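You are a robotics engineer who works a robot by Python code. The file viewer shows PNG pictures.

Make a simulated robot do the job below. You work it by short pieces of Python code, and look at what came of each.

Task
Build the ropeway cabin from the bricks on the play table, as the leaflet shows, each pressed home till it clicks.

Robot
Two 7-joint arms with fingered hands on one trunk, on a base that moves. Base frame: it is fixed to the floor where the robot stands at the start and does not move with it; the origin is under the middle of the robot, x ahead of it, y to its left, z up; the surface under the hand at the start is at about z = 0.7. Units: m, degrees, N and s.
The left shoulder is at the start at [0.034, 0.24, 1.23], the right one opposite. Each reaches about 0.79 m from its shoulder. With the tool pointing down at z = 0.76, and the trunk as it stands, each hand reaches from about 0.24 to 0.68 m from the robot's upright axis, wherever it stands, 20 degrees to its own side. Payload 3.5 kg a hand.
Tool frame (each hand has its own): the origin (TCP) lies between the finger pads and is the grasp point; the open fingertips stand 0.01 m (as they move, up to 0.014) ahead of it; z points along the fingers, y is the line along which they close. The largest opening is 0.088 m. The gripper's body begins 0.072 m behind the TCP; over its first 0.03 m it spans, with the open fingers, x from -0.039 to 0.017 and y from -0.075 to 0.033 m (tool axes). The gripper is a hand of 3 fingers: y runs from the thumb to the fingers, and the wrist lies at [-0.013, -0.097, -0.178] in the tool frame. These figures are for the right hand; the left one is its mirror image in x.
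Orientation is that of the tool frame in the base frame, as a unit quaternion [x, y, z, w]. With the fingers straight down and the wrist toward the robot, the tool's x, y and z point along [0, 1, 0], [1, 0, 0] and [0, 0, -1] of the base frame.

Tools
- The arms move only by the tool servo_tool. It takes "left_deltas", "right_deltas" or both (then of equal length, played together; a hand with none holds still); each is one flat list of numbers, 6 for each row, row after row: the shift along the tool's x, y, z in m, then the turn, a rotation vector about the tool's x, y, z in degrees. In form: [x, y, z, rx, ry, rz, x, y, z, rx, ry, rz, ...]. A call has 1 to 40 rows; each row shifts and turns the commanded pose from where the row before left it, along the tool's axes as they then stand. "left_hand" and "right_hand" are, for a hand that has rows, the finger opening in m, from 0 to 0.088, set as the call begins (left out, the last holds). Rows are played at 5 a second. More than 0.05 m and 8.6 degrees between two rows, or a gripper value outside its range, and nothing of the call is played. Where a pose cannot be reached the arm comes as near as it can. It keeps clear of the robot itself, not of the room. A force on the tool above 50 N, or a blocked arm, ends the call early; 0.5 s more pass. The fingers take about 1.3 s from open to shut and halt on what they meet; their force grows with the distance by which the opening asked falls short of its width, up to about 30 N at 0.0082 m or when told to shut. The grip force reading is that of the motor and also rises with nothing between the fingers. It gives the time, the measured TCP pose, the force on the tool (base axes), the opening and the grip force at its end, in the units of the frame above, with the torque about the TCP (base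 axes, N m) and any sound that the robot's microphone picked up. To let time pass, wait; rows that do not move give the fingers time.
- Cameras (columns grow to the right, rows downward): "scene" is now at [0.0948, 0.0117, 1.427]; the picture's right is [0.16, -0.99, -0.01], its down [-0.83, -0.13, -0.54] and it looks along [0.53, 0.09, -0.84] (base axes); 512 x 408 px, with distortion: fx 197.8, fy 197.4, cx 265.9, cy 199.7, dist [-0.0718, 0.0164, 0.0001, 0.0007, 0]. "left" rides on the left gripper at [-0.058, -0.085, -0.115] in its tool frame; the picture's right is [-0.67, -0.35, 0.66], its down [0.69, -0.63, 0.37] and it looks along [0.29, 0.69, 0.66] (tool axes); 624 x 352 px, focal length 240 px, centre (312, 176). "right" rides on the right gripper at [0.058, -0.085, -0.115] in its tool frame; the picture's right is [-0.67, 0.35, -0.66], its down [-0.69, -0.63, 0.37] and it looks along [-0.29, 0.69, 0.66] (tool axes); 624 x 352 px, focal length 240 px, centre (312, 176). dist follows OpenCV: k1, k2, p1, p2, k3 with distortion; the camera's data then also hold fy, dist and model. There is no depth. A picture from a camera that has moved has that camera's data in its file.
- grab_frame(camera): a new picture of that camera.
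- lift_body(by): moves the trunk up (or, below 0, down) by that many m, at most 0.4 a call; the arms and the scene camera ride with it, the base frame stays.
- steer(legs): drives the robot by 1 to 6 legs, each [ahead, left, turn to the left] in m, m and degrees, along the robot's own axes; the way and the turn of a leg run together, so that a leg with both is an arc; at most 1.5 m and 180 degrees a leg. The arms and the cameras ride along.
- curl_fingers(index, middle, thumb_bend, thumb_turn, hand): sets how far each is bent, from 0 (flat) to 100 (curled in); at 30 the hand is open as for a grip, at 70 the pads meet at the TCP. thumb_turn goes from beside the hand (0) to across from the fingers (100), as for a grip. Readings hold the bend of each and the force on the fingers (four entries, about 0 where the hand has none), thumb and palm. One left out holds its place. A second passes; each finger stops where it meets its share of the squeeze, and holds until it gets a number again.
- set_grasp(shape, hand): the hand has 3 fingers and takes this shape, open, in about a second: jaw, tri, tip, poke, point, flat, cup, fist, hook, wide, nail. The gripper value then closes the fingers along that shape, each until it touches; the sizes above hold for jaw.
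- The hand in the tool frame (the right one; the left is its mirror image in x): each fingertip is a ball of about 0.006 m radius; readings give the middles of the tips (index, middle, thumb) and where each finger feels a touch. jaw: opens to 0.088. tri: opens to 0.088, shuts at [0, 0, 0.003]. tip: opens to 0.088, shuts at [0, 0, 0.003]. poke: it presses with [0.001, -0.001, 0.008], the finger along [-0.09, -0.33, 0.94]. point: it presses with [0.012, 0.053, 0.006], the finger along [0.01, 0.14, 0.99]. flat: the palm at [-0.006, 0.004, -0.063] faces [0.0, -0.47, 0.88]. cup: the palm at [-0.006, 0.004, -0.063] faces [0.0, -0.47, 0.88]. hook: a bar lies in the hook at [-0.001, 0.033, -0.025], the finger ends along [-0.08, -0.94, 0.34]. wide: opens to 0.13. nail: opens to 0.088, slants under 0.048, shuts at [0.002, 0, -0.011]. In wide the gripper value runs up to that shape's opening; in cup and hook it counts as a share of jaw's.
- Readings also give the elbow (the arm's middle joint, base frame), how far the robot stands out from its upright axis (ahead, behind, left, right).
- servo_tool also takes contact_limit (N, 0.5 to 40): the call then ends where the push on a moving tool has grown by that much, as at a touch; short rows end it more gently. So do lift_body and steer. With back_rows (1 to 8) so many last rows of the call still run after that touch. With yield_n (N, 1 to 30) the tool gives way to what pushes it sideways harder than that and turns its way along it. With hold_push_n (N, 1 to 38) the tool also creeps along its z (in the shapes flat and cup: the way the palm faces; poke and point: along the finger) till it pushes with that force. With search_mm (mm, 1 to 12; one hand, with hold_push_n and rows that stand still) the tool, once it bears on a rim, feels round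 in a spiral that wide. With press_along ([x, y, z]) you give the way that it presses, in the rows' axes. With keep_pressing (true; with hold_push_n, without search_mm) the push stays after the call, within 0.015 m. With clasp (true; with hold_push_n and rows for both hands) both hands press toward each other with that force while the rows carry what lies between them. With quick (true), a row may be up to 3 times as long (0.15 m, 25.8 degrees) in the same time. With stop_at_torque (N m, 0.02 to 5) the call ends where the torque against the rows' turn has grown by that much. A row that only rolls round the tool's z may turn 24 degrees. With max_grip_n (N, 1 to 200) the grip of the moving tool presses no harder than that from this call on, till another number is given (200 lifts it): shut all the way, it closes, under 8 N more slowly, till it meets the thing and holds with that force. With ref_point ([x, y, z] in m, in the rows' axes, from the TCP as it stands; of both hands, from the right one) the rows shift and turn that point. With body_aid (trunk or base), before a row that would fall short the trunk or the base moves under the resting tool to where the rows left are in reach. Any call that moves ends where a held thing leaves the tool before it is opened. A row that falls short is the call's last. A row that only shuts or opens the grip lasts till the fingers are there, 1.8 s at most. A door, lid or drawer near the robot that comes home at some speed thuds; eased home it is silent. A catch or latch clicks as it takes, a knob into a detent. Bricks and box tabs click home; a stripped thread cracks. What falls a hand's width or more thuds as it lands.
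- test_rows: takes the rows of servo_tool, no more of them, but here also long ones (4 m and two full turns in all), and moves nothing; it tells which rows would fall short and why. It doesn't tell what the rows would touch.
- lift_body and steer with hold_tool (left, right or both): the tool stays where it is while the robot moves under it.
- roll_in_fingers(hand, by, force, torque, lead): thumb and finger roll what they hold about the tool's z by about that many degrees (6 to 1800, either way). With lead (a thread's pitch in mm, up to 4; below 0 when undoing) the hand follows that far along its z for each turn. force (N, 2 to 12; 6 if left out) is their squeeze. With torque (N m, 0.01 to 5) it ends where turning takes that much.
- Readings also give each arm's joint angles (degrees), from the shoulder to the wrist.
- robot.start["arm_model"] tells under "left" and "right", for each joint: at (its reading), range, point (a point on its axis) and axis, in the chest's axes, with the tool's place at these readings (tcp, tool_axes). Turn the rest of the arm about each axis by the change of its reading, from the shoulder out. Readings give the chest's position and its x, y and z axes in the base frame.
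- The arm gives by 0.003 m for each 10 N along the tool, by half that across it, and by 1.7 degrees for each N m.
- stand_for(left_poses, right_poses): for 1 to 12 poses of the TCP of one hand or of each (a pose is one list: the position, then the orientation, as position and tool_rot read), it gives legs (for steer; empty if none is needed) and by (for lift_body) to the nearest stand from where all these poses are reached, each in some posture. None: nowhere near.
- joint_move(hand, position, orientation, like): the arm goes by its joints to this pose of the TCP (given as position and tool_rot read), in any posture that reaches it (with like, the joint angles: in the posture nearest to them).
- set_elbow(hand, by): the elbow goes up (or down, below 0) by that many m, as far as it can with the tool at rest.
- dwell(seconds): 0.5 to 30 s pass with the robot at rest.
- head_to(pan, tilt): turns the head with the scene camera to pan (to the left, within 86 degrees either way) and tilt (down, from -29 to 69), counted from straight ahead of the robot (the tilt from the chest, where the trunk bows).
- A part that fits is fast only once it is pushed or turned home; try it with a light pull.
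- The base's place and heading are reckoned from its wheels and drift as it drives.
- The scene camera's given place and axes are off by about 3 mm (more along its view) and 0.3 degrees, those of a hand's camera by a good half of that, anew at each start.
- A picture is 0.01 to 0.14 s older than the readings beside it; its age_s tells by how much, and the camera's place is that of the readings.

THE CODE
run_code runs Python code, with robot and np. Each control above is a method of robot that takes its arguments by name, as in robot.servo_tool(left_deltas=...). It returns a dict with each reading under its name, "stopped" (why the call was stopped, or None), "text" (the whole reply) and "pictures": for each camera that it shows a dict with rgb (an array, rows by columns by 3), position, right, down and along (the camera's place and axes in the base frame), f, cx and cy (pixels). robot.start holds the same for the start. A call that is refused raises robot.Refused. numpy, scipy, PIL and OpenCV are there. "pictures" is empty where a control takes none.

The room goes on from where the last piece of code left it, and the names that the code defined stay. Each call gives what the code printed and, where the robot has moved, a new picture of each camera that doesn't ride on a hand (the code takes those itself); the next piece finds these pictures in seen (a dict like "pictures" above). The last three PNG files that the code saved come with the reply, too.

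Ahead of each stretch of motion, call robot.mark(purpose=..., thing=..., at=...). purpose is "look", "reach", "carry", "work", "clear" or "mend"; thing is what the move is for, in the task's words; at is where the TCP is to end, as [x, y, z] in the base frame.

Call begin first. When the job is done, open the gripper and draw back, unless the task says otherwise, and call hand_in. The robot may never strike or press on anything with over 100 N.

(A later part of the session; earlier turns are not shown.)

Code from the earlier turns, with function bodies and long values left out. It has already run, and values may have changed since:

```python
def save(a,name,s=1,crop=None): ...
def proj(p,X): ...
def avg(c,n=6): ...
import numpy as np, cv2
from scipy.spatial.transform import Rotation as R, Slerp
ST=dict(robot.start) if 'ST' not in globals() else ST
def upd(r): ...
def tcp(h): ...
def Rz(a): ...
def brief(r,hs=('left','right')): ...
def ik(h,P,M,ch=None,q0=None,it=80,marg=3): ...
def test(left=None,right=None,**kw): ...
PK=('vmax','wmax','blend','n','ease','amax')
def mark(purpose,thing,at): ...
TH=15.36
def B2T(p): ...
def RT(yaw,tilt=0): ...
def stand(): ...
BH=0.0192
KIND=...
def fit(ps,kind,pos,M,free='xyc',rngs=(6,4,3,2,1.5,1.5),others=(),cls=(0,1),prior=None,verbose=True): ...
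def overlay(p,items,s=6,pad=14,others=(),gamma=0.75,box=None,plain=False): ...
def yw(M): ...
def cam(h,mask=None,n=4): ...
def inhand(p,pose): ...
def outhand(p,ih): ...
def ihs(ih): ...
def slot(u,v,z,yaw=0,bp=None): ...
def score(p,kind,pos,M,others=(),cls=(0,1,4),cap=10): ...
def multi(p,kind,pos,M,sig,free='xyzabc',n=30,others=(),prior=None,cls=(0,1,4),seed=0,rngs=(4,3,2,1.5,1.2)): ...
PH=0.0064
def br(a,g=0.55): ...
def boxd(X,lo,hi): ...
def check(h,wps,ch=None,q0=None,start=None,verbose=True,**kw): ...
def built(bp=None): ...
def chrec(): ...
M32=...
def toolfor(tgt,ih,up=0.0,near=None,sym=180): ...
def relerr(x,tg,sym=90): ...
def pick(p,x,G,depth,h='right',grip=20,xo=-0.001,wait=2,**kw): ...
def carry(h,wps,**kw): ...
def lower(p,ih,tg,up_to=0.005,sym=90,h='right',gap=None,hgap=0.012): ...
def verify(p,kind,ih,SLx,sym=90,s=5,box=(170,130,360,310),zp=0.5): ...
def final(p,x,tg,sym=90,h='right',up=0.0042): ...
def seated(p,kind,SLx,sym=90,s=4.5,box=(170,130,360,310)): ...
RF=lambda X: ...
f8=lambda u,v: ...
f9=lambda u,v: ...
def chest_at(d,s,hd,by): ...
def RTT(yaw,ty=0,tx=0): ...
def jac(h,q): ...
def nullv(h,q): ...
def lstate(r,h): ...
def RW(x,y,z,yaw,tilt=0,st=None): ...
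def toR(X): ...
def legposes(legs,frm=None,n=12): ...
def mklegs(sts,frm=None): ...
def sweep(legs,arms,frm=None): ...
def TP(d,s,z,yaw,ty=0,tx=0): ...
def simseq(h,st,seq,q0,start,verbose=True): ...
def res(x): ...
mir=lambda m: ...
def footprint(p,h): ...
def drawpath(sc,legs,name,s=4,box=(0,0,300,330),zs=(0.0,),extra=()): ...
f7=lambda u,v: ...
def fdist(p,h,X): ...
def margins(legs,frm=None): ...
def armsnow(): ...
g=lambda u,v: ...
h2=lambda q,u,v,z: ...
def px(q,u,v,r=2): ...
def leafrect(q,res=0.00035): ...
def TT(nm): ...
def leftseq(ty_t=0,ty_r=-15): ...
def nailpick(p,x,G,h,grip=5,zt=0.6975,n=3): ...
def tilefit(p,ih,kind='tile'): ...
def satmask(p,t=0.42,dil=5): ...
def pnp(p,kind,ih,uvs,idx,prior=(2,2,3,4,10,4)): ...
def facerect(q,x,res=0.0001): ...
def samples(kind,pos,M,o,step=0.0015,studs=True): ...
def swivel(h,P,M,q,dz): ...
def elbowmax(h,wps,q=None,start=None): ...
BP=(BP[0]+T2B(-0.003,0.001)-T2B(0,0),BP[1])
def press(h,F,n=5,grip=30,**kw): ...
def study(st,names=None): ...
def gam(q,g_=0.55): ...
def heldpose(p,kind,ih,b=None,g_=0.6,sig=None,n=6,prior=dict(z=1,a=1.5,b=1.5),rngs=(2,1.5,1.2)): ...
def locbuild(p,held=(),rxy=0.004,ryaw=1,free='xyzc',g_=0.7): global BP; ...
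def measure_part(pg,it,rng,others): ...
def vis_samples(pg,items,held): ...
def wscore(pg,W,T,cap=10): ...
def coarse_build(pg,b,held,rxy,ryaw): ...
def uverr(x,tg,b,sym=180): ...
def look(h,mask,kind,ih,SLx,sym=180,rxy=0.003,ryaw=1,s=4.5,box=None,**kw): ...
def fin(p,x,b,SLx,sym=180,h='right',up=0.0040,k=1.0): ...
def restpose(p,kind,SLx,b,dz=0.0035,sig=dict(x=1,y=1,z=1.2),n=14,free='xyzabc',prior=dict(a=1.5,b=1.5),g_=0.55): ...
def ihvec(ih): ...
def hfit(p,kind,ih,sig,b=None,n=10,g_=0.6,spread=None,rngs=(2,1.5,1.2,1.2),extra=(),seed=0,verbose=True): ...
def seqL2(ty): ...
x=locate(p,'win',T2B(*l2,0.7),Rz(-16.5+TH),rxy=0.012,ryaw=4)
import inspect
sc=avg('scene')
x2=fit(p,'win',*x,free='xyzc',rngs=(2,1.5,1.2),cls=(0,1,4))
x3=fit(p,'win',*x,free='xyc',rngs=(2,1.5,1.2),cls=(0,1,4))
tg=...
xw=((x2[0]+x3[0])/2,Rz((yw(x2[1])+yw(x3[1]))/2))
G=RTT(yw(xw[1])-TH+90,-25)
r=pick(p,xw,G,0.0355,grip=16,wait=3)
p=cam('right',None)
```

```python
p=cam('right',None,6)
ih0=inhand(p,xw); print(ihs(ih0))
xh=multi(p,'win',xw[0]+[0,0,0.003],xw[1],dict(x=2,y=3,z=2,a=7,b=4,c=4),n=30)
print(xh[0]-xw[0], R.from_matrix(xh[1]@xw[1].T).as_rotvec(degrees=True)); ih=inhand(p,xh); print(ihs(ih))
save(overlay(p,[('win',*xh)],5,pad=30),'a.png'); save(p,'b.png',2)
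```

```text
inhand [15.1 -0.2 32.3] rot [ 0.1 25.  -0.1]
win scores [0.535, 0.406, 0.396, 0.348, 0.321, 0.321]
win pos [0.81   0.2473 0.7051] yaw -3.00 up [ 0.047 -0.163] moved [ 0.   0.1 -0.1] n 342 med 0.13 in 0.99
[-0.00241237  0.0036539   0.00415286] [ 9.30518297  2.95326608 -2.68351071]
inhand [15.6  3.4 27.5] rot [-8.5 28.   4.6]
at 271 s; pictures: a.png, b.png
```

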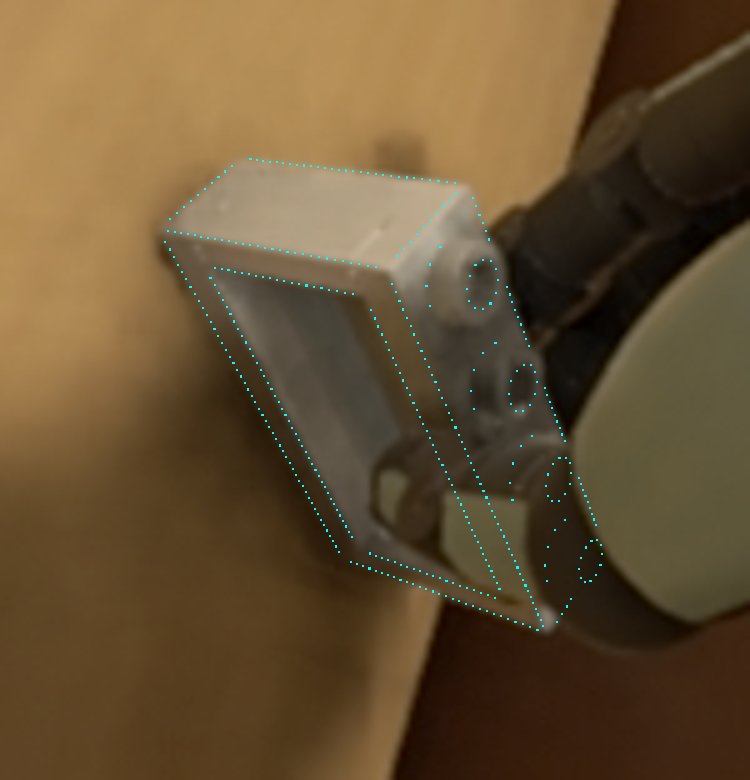

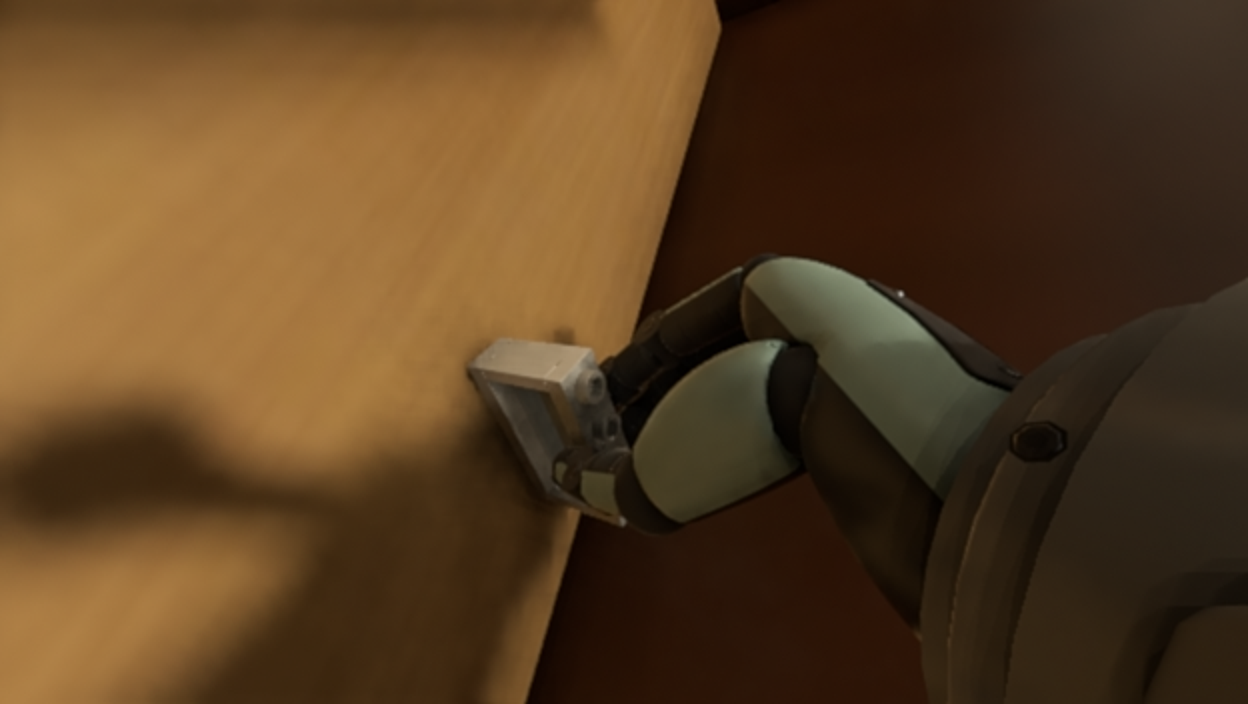

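```python
SLx=(0,1.5,2*PH+BH,0); tg=slot(*SLx)
Pg,Mg=toolfor(tg,ih,0.03,RTT(1,-25),180); print(B2T(Pg),R.from_matrix(RT(0).T@Mg).as_rotvec(degrees=True))
P0,M0=tcp('right'); q0=np.array(ST['right_joint angles'],float)
st=(-0.228,-0.311,33.9)
A=[(P0+[0,0,0.03],M0),TP(0.535,-0.10,0.80,70,-25),TP(0.52,-0.30,0.81,45,-25)]
o=simseq('right',st+(-0.289,),[('a',A[:2]),('b',A[2:]),('c',[(Pg,Mg)])],q0,(P0,M0))
for by in (-0.22,-0.18,-0.15):
    print(by)
    q=o[1][3]
    for b_ in np.linspace(-0.289,by,6): q=ik('right',*A[2],ch=chest_at(*st,b_),q0=q)[0]
    simseq('right',st+(by,),[('b',[A[2]]),('c',[(Pg,Mg)]),('d',[(Pg-[0,0,0.03],Mg)])],q,A[2])
print(stand())
```

```text
[ 0.52947063 -0.4615962   0.79372874] [  8.24707873 -28.02672506  -5.51220585]
a      e 0.000 {'leaf': (0.063, 'fore'), 'sill': (0.073, 'fore'), 'wall': (0.067, 'palm')} [ 89.  56. -30.  84.  79. -93.  19.] el [ 0.34 -0.41  0.85] reach 0.48
b      e 0.000 {'leaf': (0.098, 'cam'), 'sill': (0.076, 'fore'), 'wall': (0.082, 'palm')} [ 65.  88. -18. 108.  87. -96.  46.] el [ 0.3  -0.58  0.9 ] reach 0.39
c      e 0.000 {'leaf': (0.14, 'cam'), 'sill': (0.06, 'fore'), 'wall': (0.047, 'palm')} [  59.  102.  -24.   98.  100. -112.   74.] el [ 0.27 -0.61  0.95] reach 0.43
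-0.22
b      e 0.000 {'leaf': (0.138, 'cam'), 'sill': (0.091, 'wr'), 'wall': (0.084, 'palm')} [ 55.  76. -25. 103.  72. -86.  43.] el [ 0.28 -0.58  0.93] reach 0.41
c      e 0.000 {'leaf': (0.14, 'cam'), 'sill': (0.06, 'fore'), 'wall': (0.047, 'palm')} [  51.   85.  -28.   92.   84. -108.   73.] el [ 0.26 -0.61  0.97] reach 0.45
d      e 0.000 {'leaf': (0.224, 'fore'), 'sill': (0.063, 'fore'), 'wall': (0.047, 'palm')} [  49.   83.  -29.   92.   80. -105.   73.] el [ 0.26 -0.6   0.95] reach 0.45
-0.18
b      e 0.000 {'leaf': (0.138, 'cam'), 'sill': (0.091, 'wr'), 'wall': (0.084, 'palm')} [ 51.  69. -29.  97.  64. -81.  40.] el [ 0.26 -0.57  0.96] reach 0.43
c      e 0.000 {'leaf': (0.14, 'cam'), 'sill': (0.06, 'fore'), 'wall': (0.047, 'palm')} [  48.   76.  -29.   86.   75. -105.   70.] el [ 0.25 -0.6   0.98] reach 0.47
d      e 0.000 {'leaf': (0.223, 'fore'), 'sill': (0.063, 'fore'), 'wall': (0.047, 'palm')} [  46.   74.  -31.   85.   71. -101.   70.] el [ 0.25 -0.59  0.96] reach 0.47
-0.15
b      e 0.000 {'leaf': (0.138, 'cam'), 'sill': (0.091, 'wr'), 'wall': (0.084, 'palm')} [ 48.  65. -32.  92.  58. -76.  38.] el [ 0.25 -0.56  0.97] reach 0.45
c      e 0.000 {'leaf': (0.14, 'cam'), 'sill': (0.06, 'fore'), 'wall': (0.047, 'palm')} [  45.   70.  -30.   81.   68. -101.   67.] el [ 0.24 -0.59  0.99] reach 0.48
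d      e 0.000 {'leaf': (0.222, 'fore'), 'sill': (0.063, 'fore'), 'wall': (0.047, 'palm')} [ 44.  67. -32.  78.  64. -97.  67.] el [ 0.24 -0.58  0.97] reach 0.49
[-0.228 -0.311 33.94 ]
at 271 s; pictures: none, as the robot has not moved
```

```python
mark('carry','window',Pg-[0,0,0.03])
A=[(P0+[0,0,0.03],M0),TP(0.535,-0.10,0.80,70,-25),TP(0.52,-0.28,0.80,48,-25)]
r=carry('right',A,vmax=0.035,amax=0.015)
print(ST['right_fingertips'],ST['right_finger forces'],ST['right_opening'],ST.get('right_touch'))
p=cam('right',None,6)
xh=multi(p,'win',*outhand(p,ih),dict(x=2,y=2,z=2,a=5,b=4,c=4),n=20); ih=inhand(p,xh); print(ihs(ih))
save(overlay(p,[('win',*xh)],5,pad=30),'a.png'); save(p,'b.png',2)
```

```text
check right ikerr 0.0001 {'leaf': (0.07, 'fore'), 'table': (0.078, 'up'), 'sill': (0.073, 'fore'), 'wall': (0.067, 'palm')} q [ 64.  87. -17. 110.  87. -95.  44.] elbow [ 0.304 -0.566  0.89 ]
t 273.9 stopped None {'right_touch': [[0.0039, 0.0053, -0.0006], [-0.0079, 0.0071, 0.0026], [-0.0004, -0.0078, 0.0011]], "right joints allow a turn about the tool's z of": [60.0, -110.0], 'stops so far': 2}
  right [ 0.8618 -0.0523  0.7998] yaw 63.7 z [ 0.381 -0.187 -0.905] F [0.6, -0.6, -0.5] M [0.0, -0.01, 0.02] op 0.0096 g 16.1 ff [6.9, 7.0, 0.0, 0.0, 13.5, 0.1]
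   err mm [ 1.7  1.8 -0.2] deg [-0.01 -0.16  0.35] q [64.8, 87.6, -17.6, 109.9, 87.6, -94.5, 44.1] n 12
[[0.0031, 0.006, 0.0022], [-0.0087, 0.0099, 0.0035], [0.001, -0.0112, 0.002]] [6.9, 7.0, 0.0, 0.0, 13.5, 0.1] 0.0096 [[0.0039, 0.0053, -0.0006], [-0.0079, 0.0071, 0.0026], [-0.0004, -0.0078, 0.0011]]
win scores [0.245, 0.239, 0.235, 0.228, 0.22, 0.215]
win pos [ 0.8608 -0.0432  0.7709] yaw -28.27 up [-0.013 -0.182] moved [ 0.4  0.6 -0. ] n 340 med 0.00 in 0.98
inhand [17.3  7.8 27. ] rot [-9.  29.2  4.4]
at 274 s; pictures: scene, a.png, b.png
```

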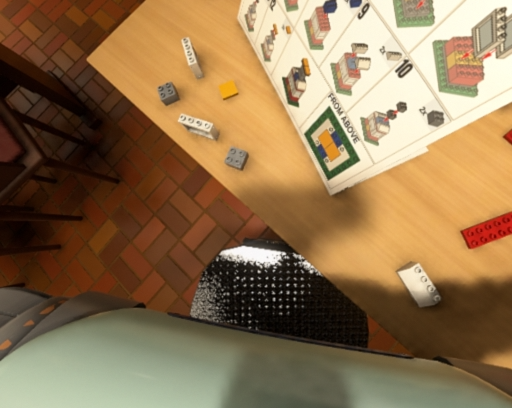

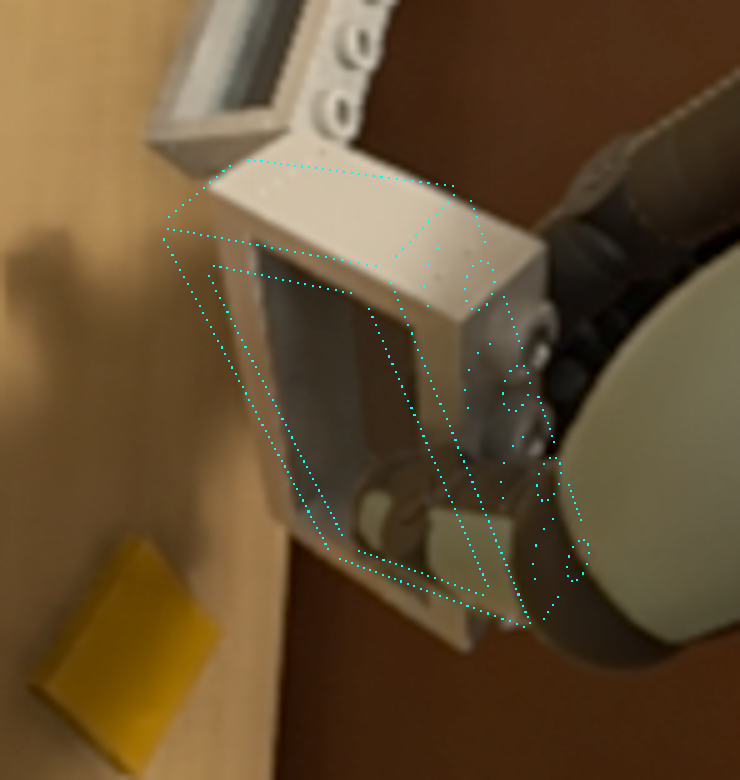

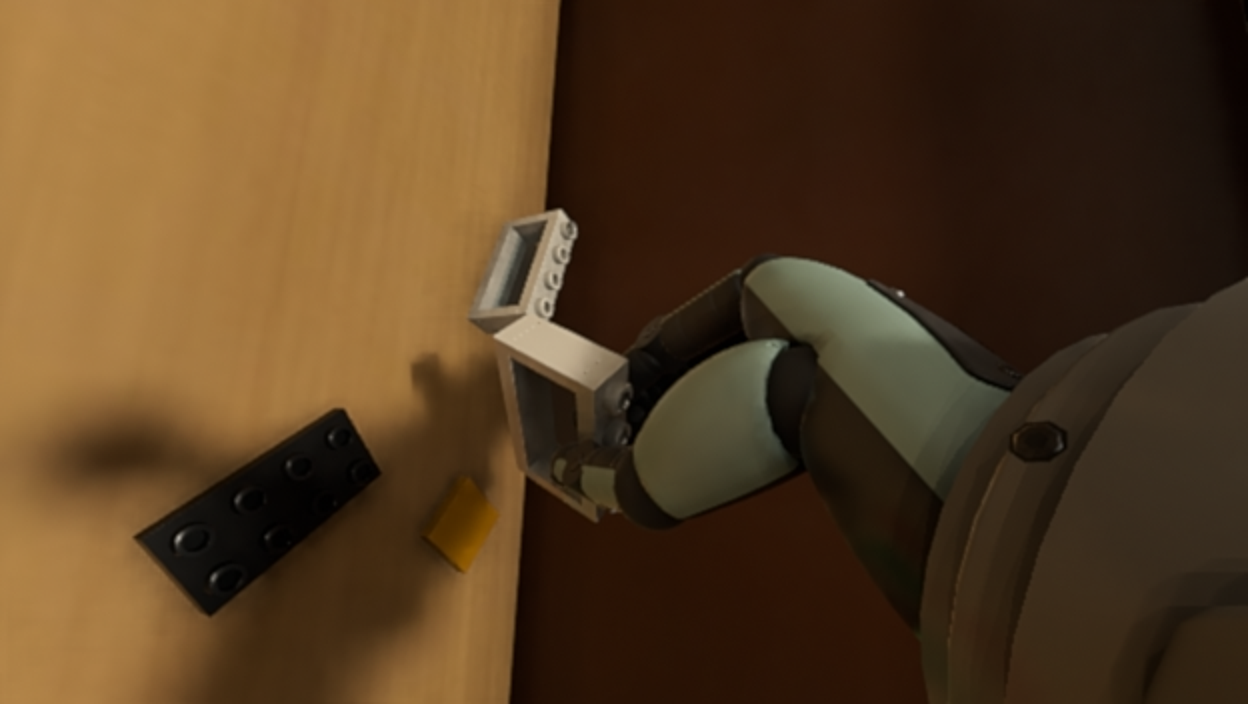

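```python
def winfit(p,ih,n=40,rs=(12,6,6),ts=2,seed=0,ot=(),piv=np.array([0,0,0.002]),g_=0.7):
    rg=np.random.default_rng(seed); out=[]; pg=gam(p,g_)
    for i in range(n):
        Q=R.from_rotvec(rg.normal(size=3)*rs*(i>0),degrees=True).as_matrix()
        i2=(piv+Q@(ih[0]-piv)+rg.normal(size=3)*ts/1000*(i>0),Q@ih[1])
        x_=fit(pg,'win',*outhand(p,i2),free='xyzabc',rngs=(4,3,2,1.5,1.2),others=ot,cls=(0,1,4),verbose=False)
        out.append((score(pg,'win',*x_,others=ot),x_))
    out.sort(key=lambda t:-t[0])
    for s_,x_ in out[:4]: print(round(s_,3),ihs(inhand(p,x_)))
    return out[0][1]
ihg=(np.array([0.014,0.008,0.022]),R.from_rotvec([-22,28,8],degrees=True).as_matrix()@ihvec(ih)[1])
xh=winfit(p,ihg)
save(overlay(p,[('win',*xh)],5,pad=30),'a.png')
```

```text
0.468 inhand [22.1  2.9 14.1] rot [-16.8  42.8   9.7]
0.418 inhand [19.4  5.8 17.4] rot [-18.4  36.6  11.1]
0.398 inhand [20.7  4.  18.3] rot [-11.2  39.6  10.5]
0.378 inhand [17.6  5.5 15.9] rot [-18.   39.   11.1]
at 274 s; pictures: a.png
```

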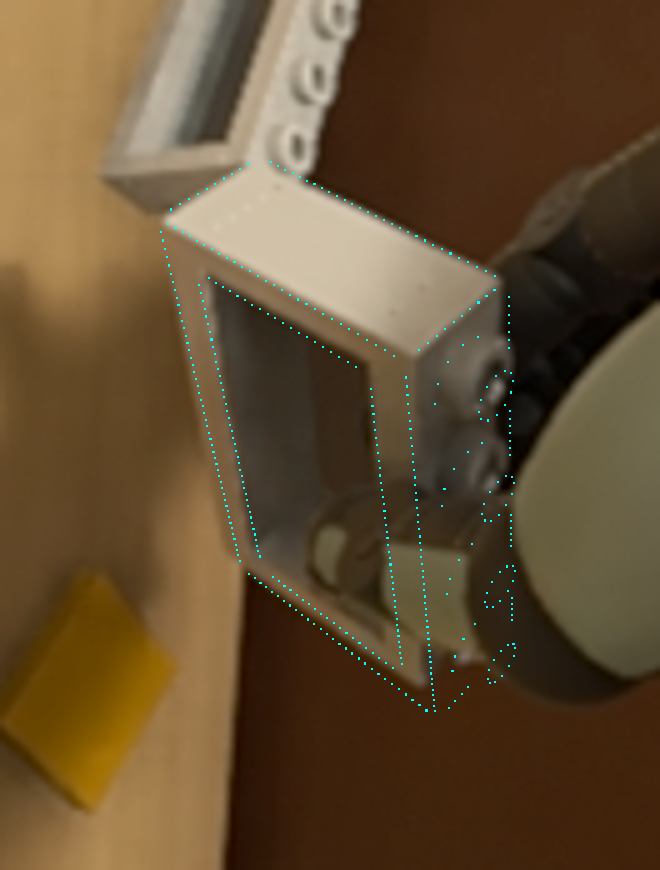

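```python
box=(235,145,335,275)
save(br(p['rgb'],0.7),'a.png',8,box)
print((KIND['win']['V'][:8]*1000).round(1))
print(proj(p,KIND['win']['V'][:8]@xh[1].T+xh[0]).round(1))
```

```text
[[-31.9  -7.9   0. ]
 [-31.9   7.9   0. ]
 [-31.9   7.9  38.4]
 [-31.9  -7.9  38.4]
 [ 31.9  -7.9   0. ]
 [ 31.9   7.9   0. ]
 [ 31.9   7.9  38.4]
 [ 31.9  -7.9  38.4]]
[[244.4 166.8]
 [265.6 154.3]
 [315.9 179.8]
 [295.3 196.5]
 [261.4 237.3]
 [277.1 223.9]
 [316.5 251.3]
 [301.3 268. ]]
at 274 s; pictures: a.png
```

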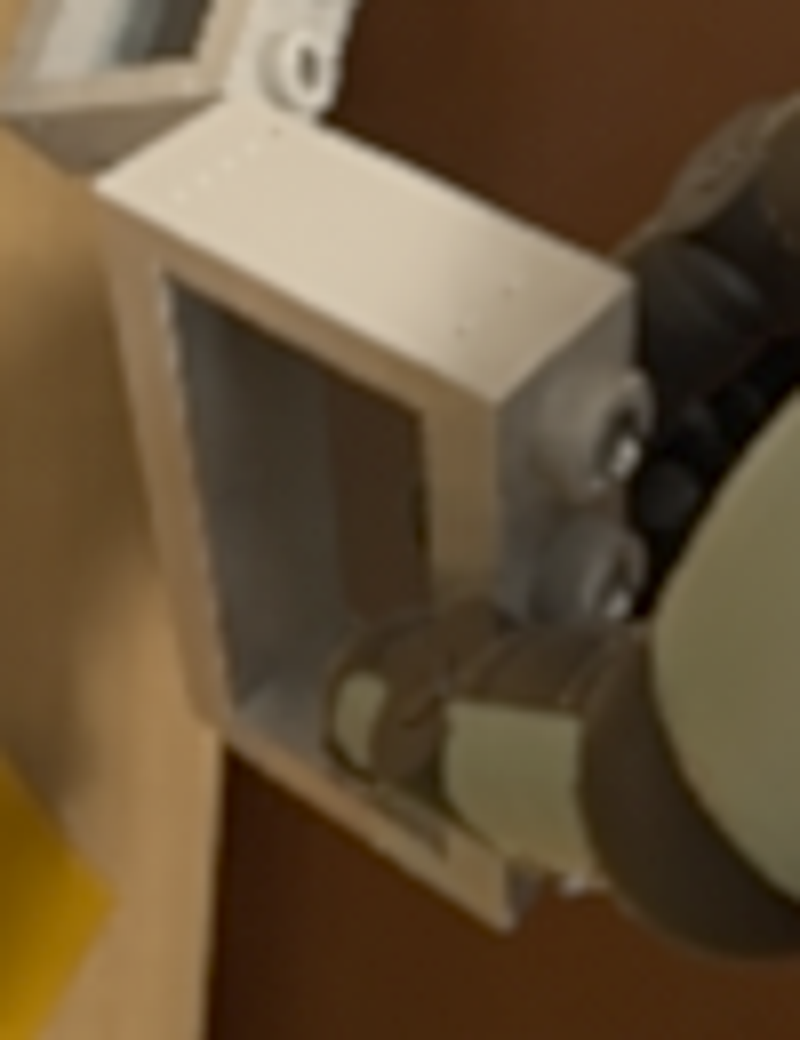

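```python
uv=np.array([[96,185],[632,280],[497,404],[198,720],[510,934]])/8+[235-0.5,145-0.5]
xh=pnp(p,'win',inhand(p,xh),uv,[0,2,3,4,7],prior=(20,20,20,30,30,30)); print(ihs(inhand(p,xh)))
xh=fit(gam(p,0.7),'win',*xh,free='xyzabc',rngs=(1.5,1.2,1.2),cls=(0,1,4)); ih=inhand(p,xh); print(ihs(ih),score(p,'win',*xh))
save(overlay(p,[('win',*xh)],6,pad=20),'a.png')
tips=np.array(ST['right_fingertips']); print('tips in window frame',((tips-ih[0])@ih[1]*1000).round(1))
print('touch',((np.array(ST['right_touch'])-ih[0])@ih[1]*1000).round(1))
```

```text
inhand [21.   8.9 23.1] rot [-13.5  44.9   9.4]
win pos [ 0.8526 -0.0414  0.7758] yaw -29.19 up [ 0.184 -0.384] moved [-4.3 -1.4  2.9] n 330 med 0.12 in 0.97
inhand [22.7  5.8 19.1] rot [-13.2  45.5   8.7] 0.5511700094642777
tips in window frame [[ 1.4  7.1 24.9]
 [10.3 13.2 31.1]
 [ 3.5 -9.  30.9]]
touch [[-1.2  6.6 26.4]
 [ 9.2 10.5 31.8]
 [ 3.6 -5.3 31.6]]
at 274 s; pictures: a.png
```

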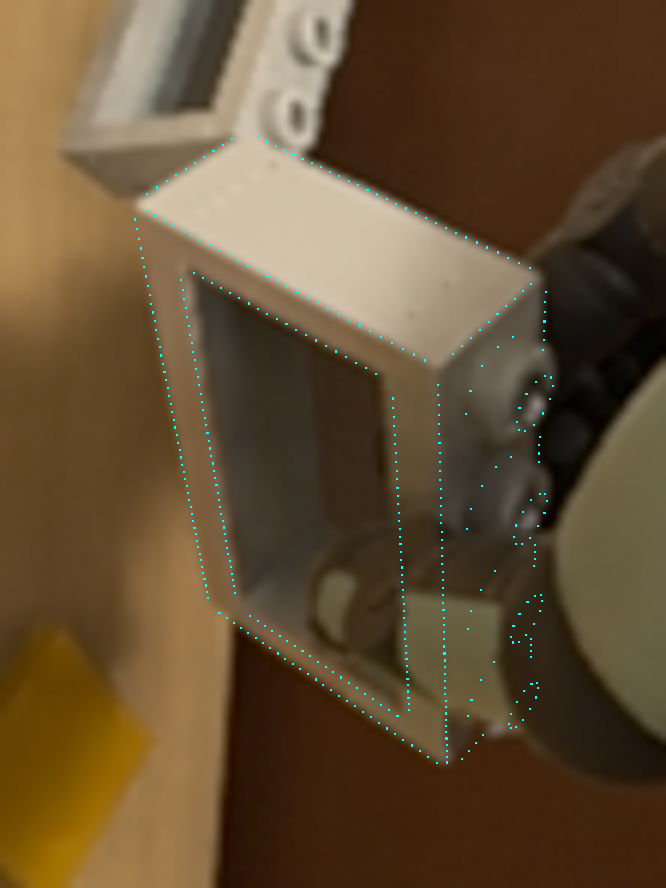

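```python
r=upd(robot.lift_body(by=0.11,hold_tool='both')); brief(r)
print(ST['right_fingertips'],ST['right_finger forces'],ST['right_opening'],ST.get('right_touch'))
print(ST['right_joint angles'],ST['chest position'],ST['trunk travel left (down, up)'])
p=cam('right',None,6)
xh=winfit(p,ih,n=30,rs=(6,8,5)); ih=inhand(p,xh)
save(overlay(p,[('win',*xh)],6,pad=20),'a.png')
```

```text
t 276.3 stopped None {'right_touch': [[0.0039, 0.0043, -0.0009], [-0.0089, 0.0066, 0.0044], [0.0002, -0.0066, 0.0023]], 'stops so far': 2}
  left [-0.0727  0.3176  0.7994] yaw 84.3 z [-0.006 -0.002 -1.   ] F [0.0, -0.3, 0.4] M [-0.02, -0.02, 0.05] op 0.0764 g 0.0 ff [0.0, 0.0, 0.0, 0.0, 0.0, 0.0]
  right [ 0.8619 -0.051   0.8004] yaw 63.7 z [ 0.381 -0.189 -0.905] F [0.4, 1.1, -0.5] M [0.02, 0.0, 0.01] op 0.0085 g 15.6 ff [6.6, 8.1, 0.0, 0.0, 14.6, 0.0]
[[0.0031, 0.006, 0.0022], [-0.0087, 0.0099, 0.0035], [0.0006, -0.0114, 0.0014]] [6.6, 8.1, 0.0, 0.0, 14.6, 0.0] 0.0085 [[0.0039, 0.0043, -0.0009], [-0.0089, 0.0066, 0.0044], [0.0002, -0.0066, 0.0023]]
[52.2, 67.5, -30.1, 95.3, 63.1, -78.6, 36.0] [0.1836, -0.2372, 1.0374] [-0.127, 0.328]
0.569 inhand [23.6  5.2 18.2] rot [-11.4  49.4   8.7]
0.567 inhand [23.5  5.1 18.2] rot [-11.1  49.3   8.6]
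0.566 inhand [23.5  5.  18.2] rot [-11.1  49.3   8.6]
0.562 inhand [23.4  4.9 18. ] rot [-11.   49.1   8.6]
at 276 s; pictures: scene, a.png
```

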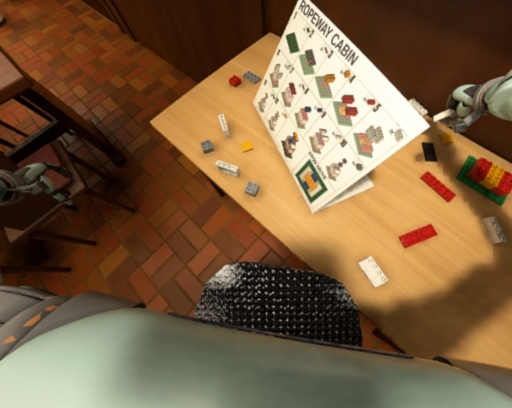

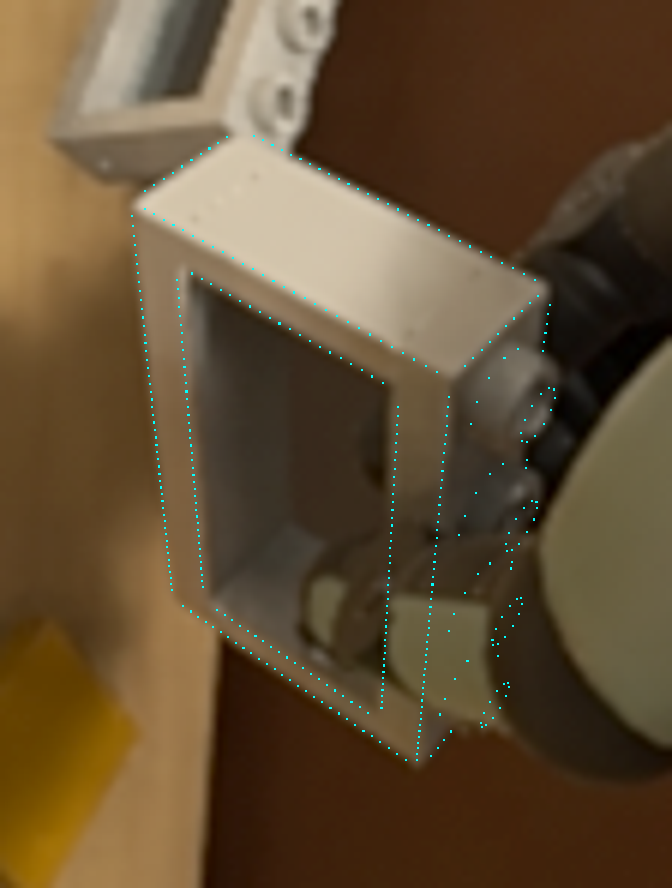

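```python
chrec()
Pg,Mg=toolfor(tg,ih,0.02,RTT(0,-45),180); print(B2T(Pg),R.from_matrix(RT(0).T@Mg).as_rotvec(degrees=True))
mid=TP(0.52,-0.38,0.815,22,-40)
q,e,w=check('right',[mid,(Pg,Mg),(Pg-[0,0,0.02],Mg)])
print(test(right=[mid,(Pg,Mg),(Pg-[0,0,0.02],Mg)]))
print(robot.start['arm_model']['right'])
```

```text
[ 0.52976945 -0.46223497  0.78216872] [ 10.99230452 -49.53780888  -9.6307182 ]
check right ikerr 0.0003 {'leaf': (0.126, 'fore'), 'table': (0.081, 'cam'), 'sill': (0.09, 'fore'), 'wall': (0.047, 'palm')} q [  52.   66.  -36.   80.   64. -119.   66.] elbow [ 0.264 -0.552  0.937]
10 rows: every row is in reach
right fingertips at the last pose, as now bent (base frame): [[0.921, -0.226, 0.757], [0.93, -0.233, 0.765], [0.907, -0.234, 0.764]]
{'stopped': None, 'text': 'every row is in reach\nright fingertips at the last pose, as now bent (base frame): [[0.921, -0.226, 0.757], [0.93, -0.233, 0.765], [0.907, -0.234, 0.764]]', 'every row is in reach': '', 'right fingertips at the last pose, as now bent (base frame)': [[0.921, -0.226, 0.757], [0.93, -0.233, 0.765], [0.907, -0.234, 0.764]], 'pictures': {}}
{'at': [25.04, -4.26, -8.35, 123.06, 41.78, -137.55, 62.4], 'range': [[-66.0, 170.0], [-23.0, 147.0], [-147.0, 147.0], [2.0, 144.0], [-164.0, 164.0], [-164.0, 164.0], [-172.0, 172.0]], 'point': [[0.0377, -0.1732, 0.0011], [0.0461, -0.24, 0.0029], [0.0819, -0.2309, -0.0796], [0.1904, -0.2021, -0.2603], [0.261, -0.18, -0.1991], [0.3613, -0.1471, -0.0359], [0.397, -0.1472, -0.0777]], 'axis': [[-0.0005, -0.9554, 0.2954], [-0.9053, -0.125, -0.4059], [0.3955, 0.1002, -0.913], [0.2846, -0.9585, 0.0181], [0.516, 0.1691, 0.8397], [0.908, -0.4018, 0.1186], [0.6498, -0.0006, -0.7601]], 'slides': [False, False, False, False, False, False, False], 'tcp': [0.4689, -0.1346, -0.2074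], 'tool_axes': [[0.0007, 1.0, -0.0003], [0.9981, -0.0006, 0.0615], [0.0615, -0.0003, -0.9981]]}
at 276 s; pictures: scene
```

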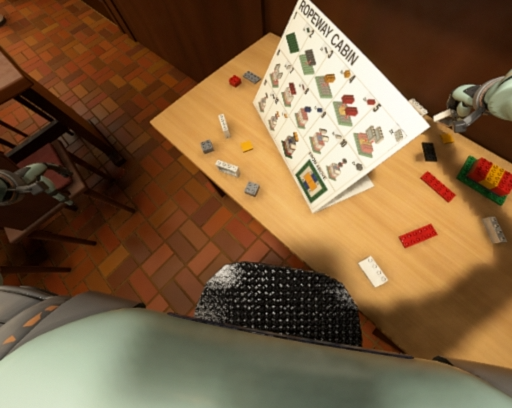

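```python
mark('carry','window',Pg-[0,0,0.02])
Pg,Mg=toolfor(tg,ih,0.016,RTT(0,-45),180)
r=carry('right',[mid,(Pg+[0,0,0.012],Mg),(Pg,Mg)],vmax=0.03,amax=0.012,blend=0.01,max_grip_n=8)
print(ST['right_fingertips'],ST['right_finger forces'],ST['right_opening'],ST.get('right_touch'))
p=cam('right',None,6)
save(br(p['rgb'],0.75),'b.png',2)
xh=winfit(p,ih,n=16,rs=(3,4,3),ts=1); ih=inhand(p,xh)
save(overlay(p,[('win',*xh),('base',*BP)]+built(),4,pad=20),'a.png')
```

```text
check right ikerr 0.0003 {'leaf': (0.126, 'fore'), 'table': (0.097, 'cam'), 'sill': (0.082, 'fore'), 'wall': (0.047, 'palm')} q [  53.   67.  -35.   81.   66. -121.   66.] elbow [ 0.265 -0.554  0.943]
t 278.7 stopped None {'right_touch': [[0.0042, 0.005, -0.0008], [-0.0085, 0.0071, 0.0041], [-0.001, -0.0078, 0.0028]], "right joints allow a turn about the tool's z of": [90.0, -90.0], 'stops so far': 2}
  right [ 0.9163 -0.2283  0.7787] yaw 19.5 z [ 0.107 -0.764 -0.636] F [-0.2, -0.7, -0.4] M [0.05, 0.02, 0.0] op 0.0095 g 7.8 ff [1.6, 5.5, 0.0, 0.1, 6.8, 0.0]
   err mm [-1.4 -1.   0.5] deg [ 0.14  0.04 -0.  ] q [51.6, 67.2, -33.9, 82.4, 66.3, -121.8, 66.3] n 10
[[0.0049, 0.0076, 0.0027], [-0.0087, 0.0099, 0.0035], [-0.0002, -0.0121, 0.002]] [1.6, 5.5, 0.0, 0.1, 6.8, 0.0] 0.0095 [[0.0042, 0.005, -0.0008], [-0.0085, 0.0071, 0.0041], [-0.001, -0.0078, 0.0028]]
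0.525 inhand [23.2  4.3 19. ] rot [-8.5 48.9 10.2]
0.493 inhand [24.1  3.8 18.7] rot [-7.9 50.1  9.6]
0.493 inhand [24.1  3.8 18.7] rot [-7.9 50.1  9.6]
0.493 inhand [24.1  3.8 18.7] rot [-7.9 50.1  9.6]
at 279 s; pictures: scene, b.png, a.png
```

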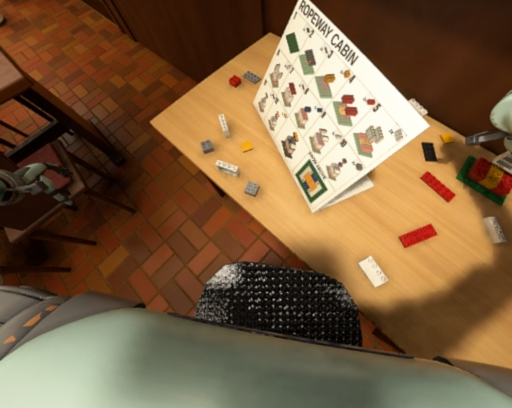

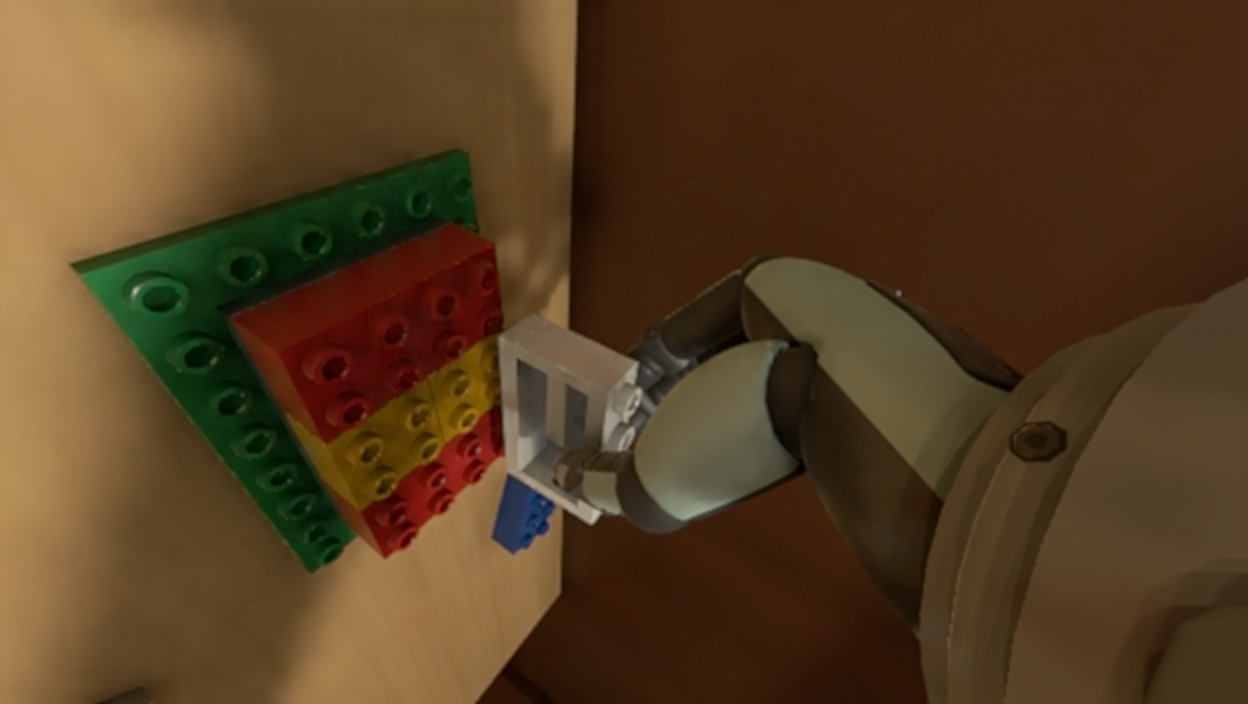

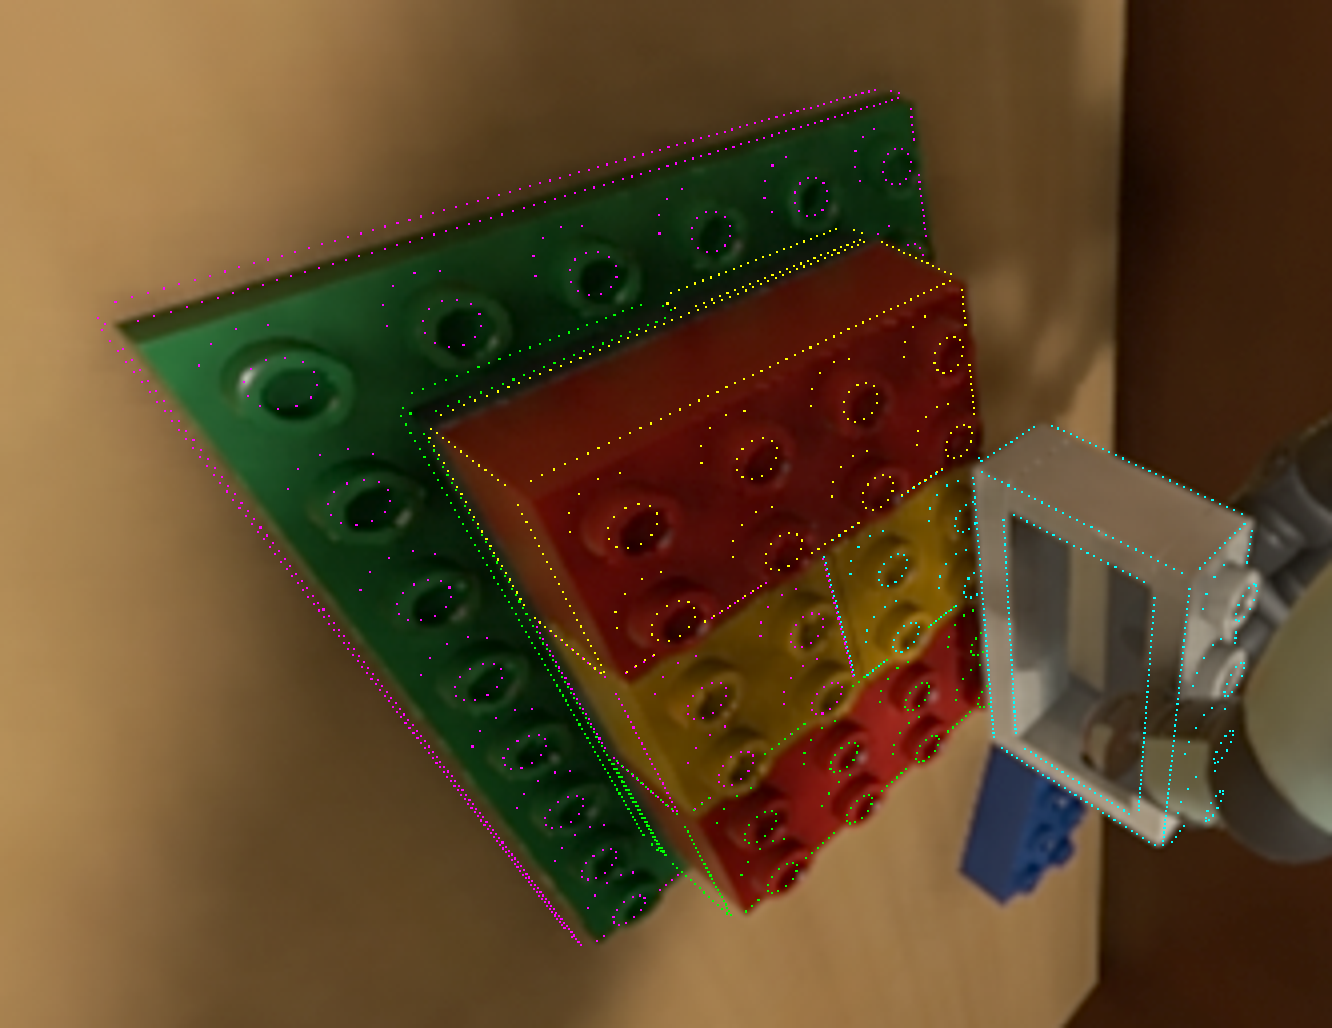

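```python
print(type(M32),M32.shape,M32.dtype,M32.mean(),M32[250,450],M32[50,50])
import cv2
def polymask(pts,s=2.):
    m=np.zeros((352,624),np.uint8); cv2.fillPoly(m,[np.round(np.array(pts)/s).astype(np.int32)],1); return m.astype(M32.dtype)
MW=polymask([(548,462),(560,446),(600,442),(630,448),(638,415),(642,400),(634,360),(655,315),(740,258),(780,250),(1248,250),(1248,704),(900,704),(800,490),(690,530),(655,540),(610,520),(580,506),(552,486)])
p['mask']=MW; p.pop('_f',None)
b=locbuild(p,[('win',*xh)],0.004,1,free='xyzabc')
xh=winfit(p,ih,n=12,rs=(2,2,2),ts=1); ih=inhand(p,xh)
print(uverr(xh,slot(*SLx,bp=b),b), b[1][:,2])
save(overlay(p,[('win',*xh),('base',*b)]+built(b),6,box=(200,100,330,290)),'a.png')
```

```text
<class 'numpy.ndarray'> (352, 624) uint8 0.23990202505827507 1 0
coarse build 0.59 [ 0.002 -0.001  1.   ]
build [ 0.505  -0.4625  0.6997] yaw 91.55 n 1344 med 0.35
0.586 inhand [24.1  3.8 18.6] rot [-7.9 50.1  9.6]
0.586 inhand [24.1  3.8 18.6] rot [-7.9 50.1  9.6]
0.586 inhand [24.1  3.8 18.6] rot [-7.9 50.1  9.6]
0.586 inhand [24.1  3.8 18.6] rot [-7.9 50.1  9.6]
OFF u,v,z mm [ 0.06 -3.68 15.7 ]  rot about u,v,z [ 2.61  0.13 -2.78] [ 0.00490783 -0.00252575  0.99998477]
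at 279 s; pictures: a.png
```

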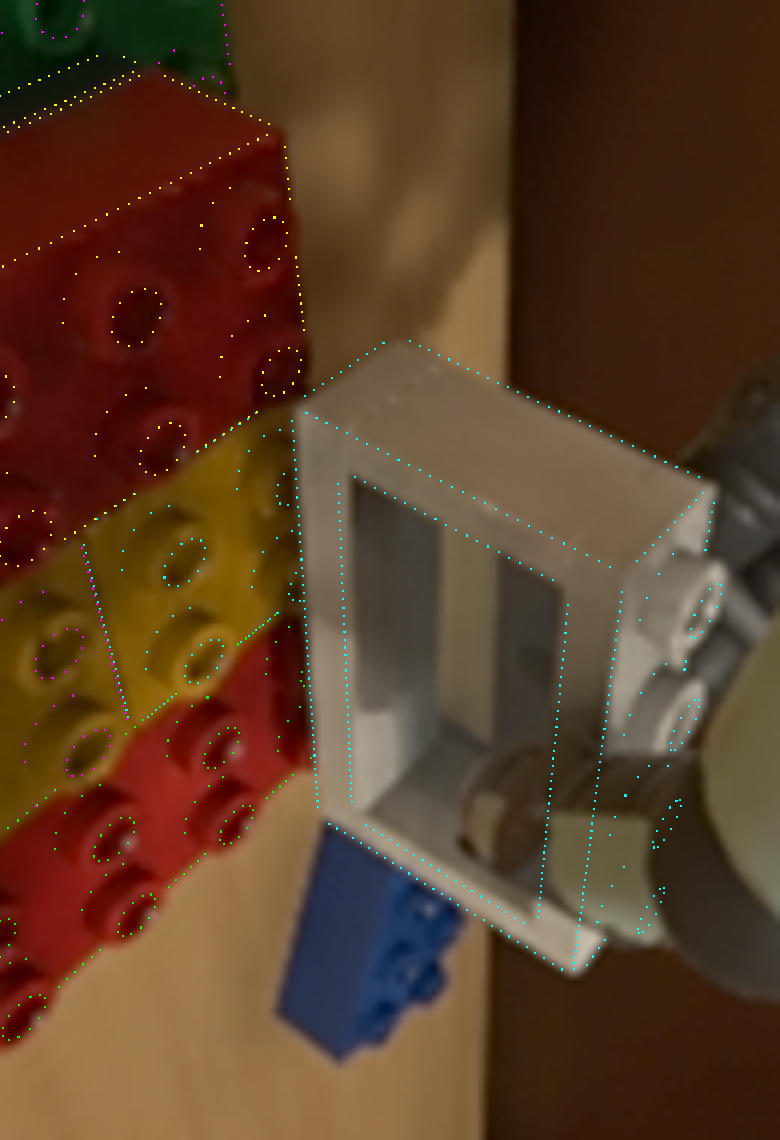

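```python
k=KIND['win']
for kk,v in k.items():
    try: print(kk,type(v),np.array(v).shape)
    except Exception as e: print(kk,type(v),len(v))
print((k['V']*1000).round(1))
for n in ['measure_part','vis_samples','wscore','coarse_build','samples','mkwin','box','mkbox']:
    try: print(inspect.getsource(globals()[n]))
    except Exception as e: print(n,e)
```

```text
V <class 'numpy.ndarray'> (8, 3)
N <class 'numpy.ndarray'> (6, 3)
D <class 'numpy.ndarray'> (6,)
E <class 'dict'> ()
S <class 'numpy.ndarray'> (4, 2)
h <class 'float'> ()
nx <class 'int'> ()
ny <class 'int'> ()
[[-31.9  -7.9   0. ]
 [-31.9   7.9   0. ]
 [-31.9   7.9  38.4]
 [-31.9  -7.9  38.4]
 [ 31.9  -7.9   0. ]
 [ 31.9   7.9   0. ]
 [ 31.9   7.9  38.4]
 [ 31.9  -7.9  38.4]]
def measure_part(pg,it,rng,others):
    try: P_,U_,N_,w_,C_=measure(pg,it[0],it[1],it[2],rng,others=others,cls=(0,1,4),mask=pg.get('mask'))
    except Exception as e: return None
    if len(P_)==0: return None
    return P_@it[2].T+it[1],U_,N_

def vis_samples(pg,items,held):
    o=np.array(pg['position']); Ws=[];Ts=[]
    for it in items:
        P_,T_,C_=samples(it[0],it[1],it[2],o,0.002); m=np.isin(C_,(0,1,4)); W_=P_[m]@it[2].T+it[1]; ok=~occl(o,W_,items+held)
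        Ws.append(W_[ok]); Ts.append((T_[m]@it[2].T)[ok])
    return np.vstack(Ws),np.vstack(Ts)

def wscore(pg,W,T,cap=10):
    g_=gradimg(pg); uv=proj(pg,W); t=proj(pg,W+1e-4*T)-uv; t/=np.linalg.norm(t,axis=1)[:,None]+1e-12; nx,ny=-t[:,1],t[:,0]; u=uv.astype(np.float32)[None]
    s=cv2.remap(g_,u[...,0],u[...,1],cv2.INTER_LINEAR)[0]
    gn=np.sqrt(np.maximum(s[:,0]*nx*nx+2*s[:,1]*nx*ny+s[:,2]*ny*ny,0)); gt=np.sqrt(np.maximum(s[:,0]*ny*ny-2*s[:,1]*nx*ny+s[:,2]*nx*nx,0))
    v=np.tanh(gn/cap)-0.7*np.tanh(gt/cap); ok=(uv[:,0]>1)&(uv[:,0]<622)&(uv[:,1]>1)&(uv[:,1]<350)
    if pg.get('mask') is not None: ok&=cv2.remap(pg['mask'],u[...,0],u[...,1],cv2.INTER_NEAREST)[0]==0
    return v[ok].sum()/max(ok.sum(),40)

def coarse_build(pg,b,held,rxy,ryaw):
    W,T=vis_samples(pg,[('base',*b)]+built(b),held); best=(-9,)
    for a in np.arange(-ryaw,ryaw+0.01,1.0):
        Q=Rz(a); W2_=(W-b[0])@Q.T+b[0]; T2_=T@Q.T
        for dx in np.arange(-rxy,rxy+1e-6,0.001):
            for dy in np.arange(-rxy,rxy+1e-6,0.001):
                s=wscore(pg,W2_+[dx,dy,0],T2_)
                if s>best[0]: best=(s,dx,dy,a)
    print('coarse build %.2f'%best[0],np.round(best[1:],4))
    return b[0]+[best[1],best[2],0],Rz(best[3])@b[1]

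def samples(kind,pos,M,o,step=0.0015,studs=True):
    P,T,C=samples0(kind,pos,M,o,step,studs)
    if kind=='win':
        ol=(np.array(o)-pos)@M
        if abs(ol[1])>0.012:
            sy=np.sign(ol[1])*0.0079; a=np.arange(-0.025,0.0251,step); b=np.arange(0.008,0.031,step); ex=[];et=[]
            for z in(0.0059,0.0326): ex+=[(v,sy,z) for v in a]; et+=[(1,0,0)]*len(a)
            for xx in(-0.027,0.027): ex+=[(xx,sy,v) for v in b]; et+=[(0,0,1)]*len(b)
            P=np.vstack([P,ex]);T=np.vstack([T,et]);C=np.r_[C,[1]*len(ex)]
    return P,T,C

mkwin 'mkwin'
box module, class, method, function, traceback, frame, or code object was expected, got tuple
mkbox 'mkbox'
at 279 s; pictures: none, as the robot has not moved
```

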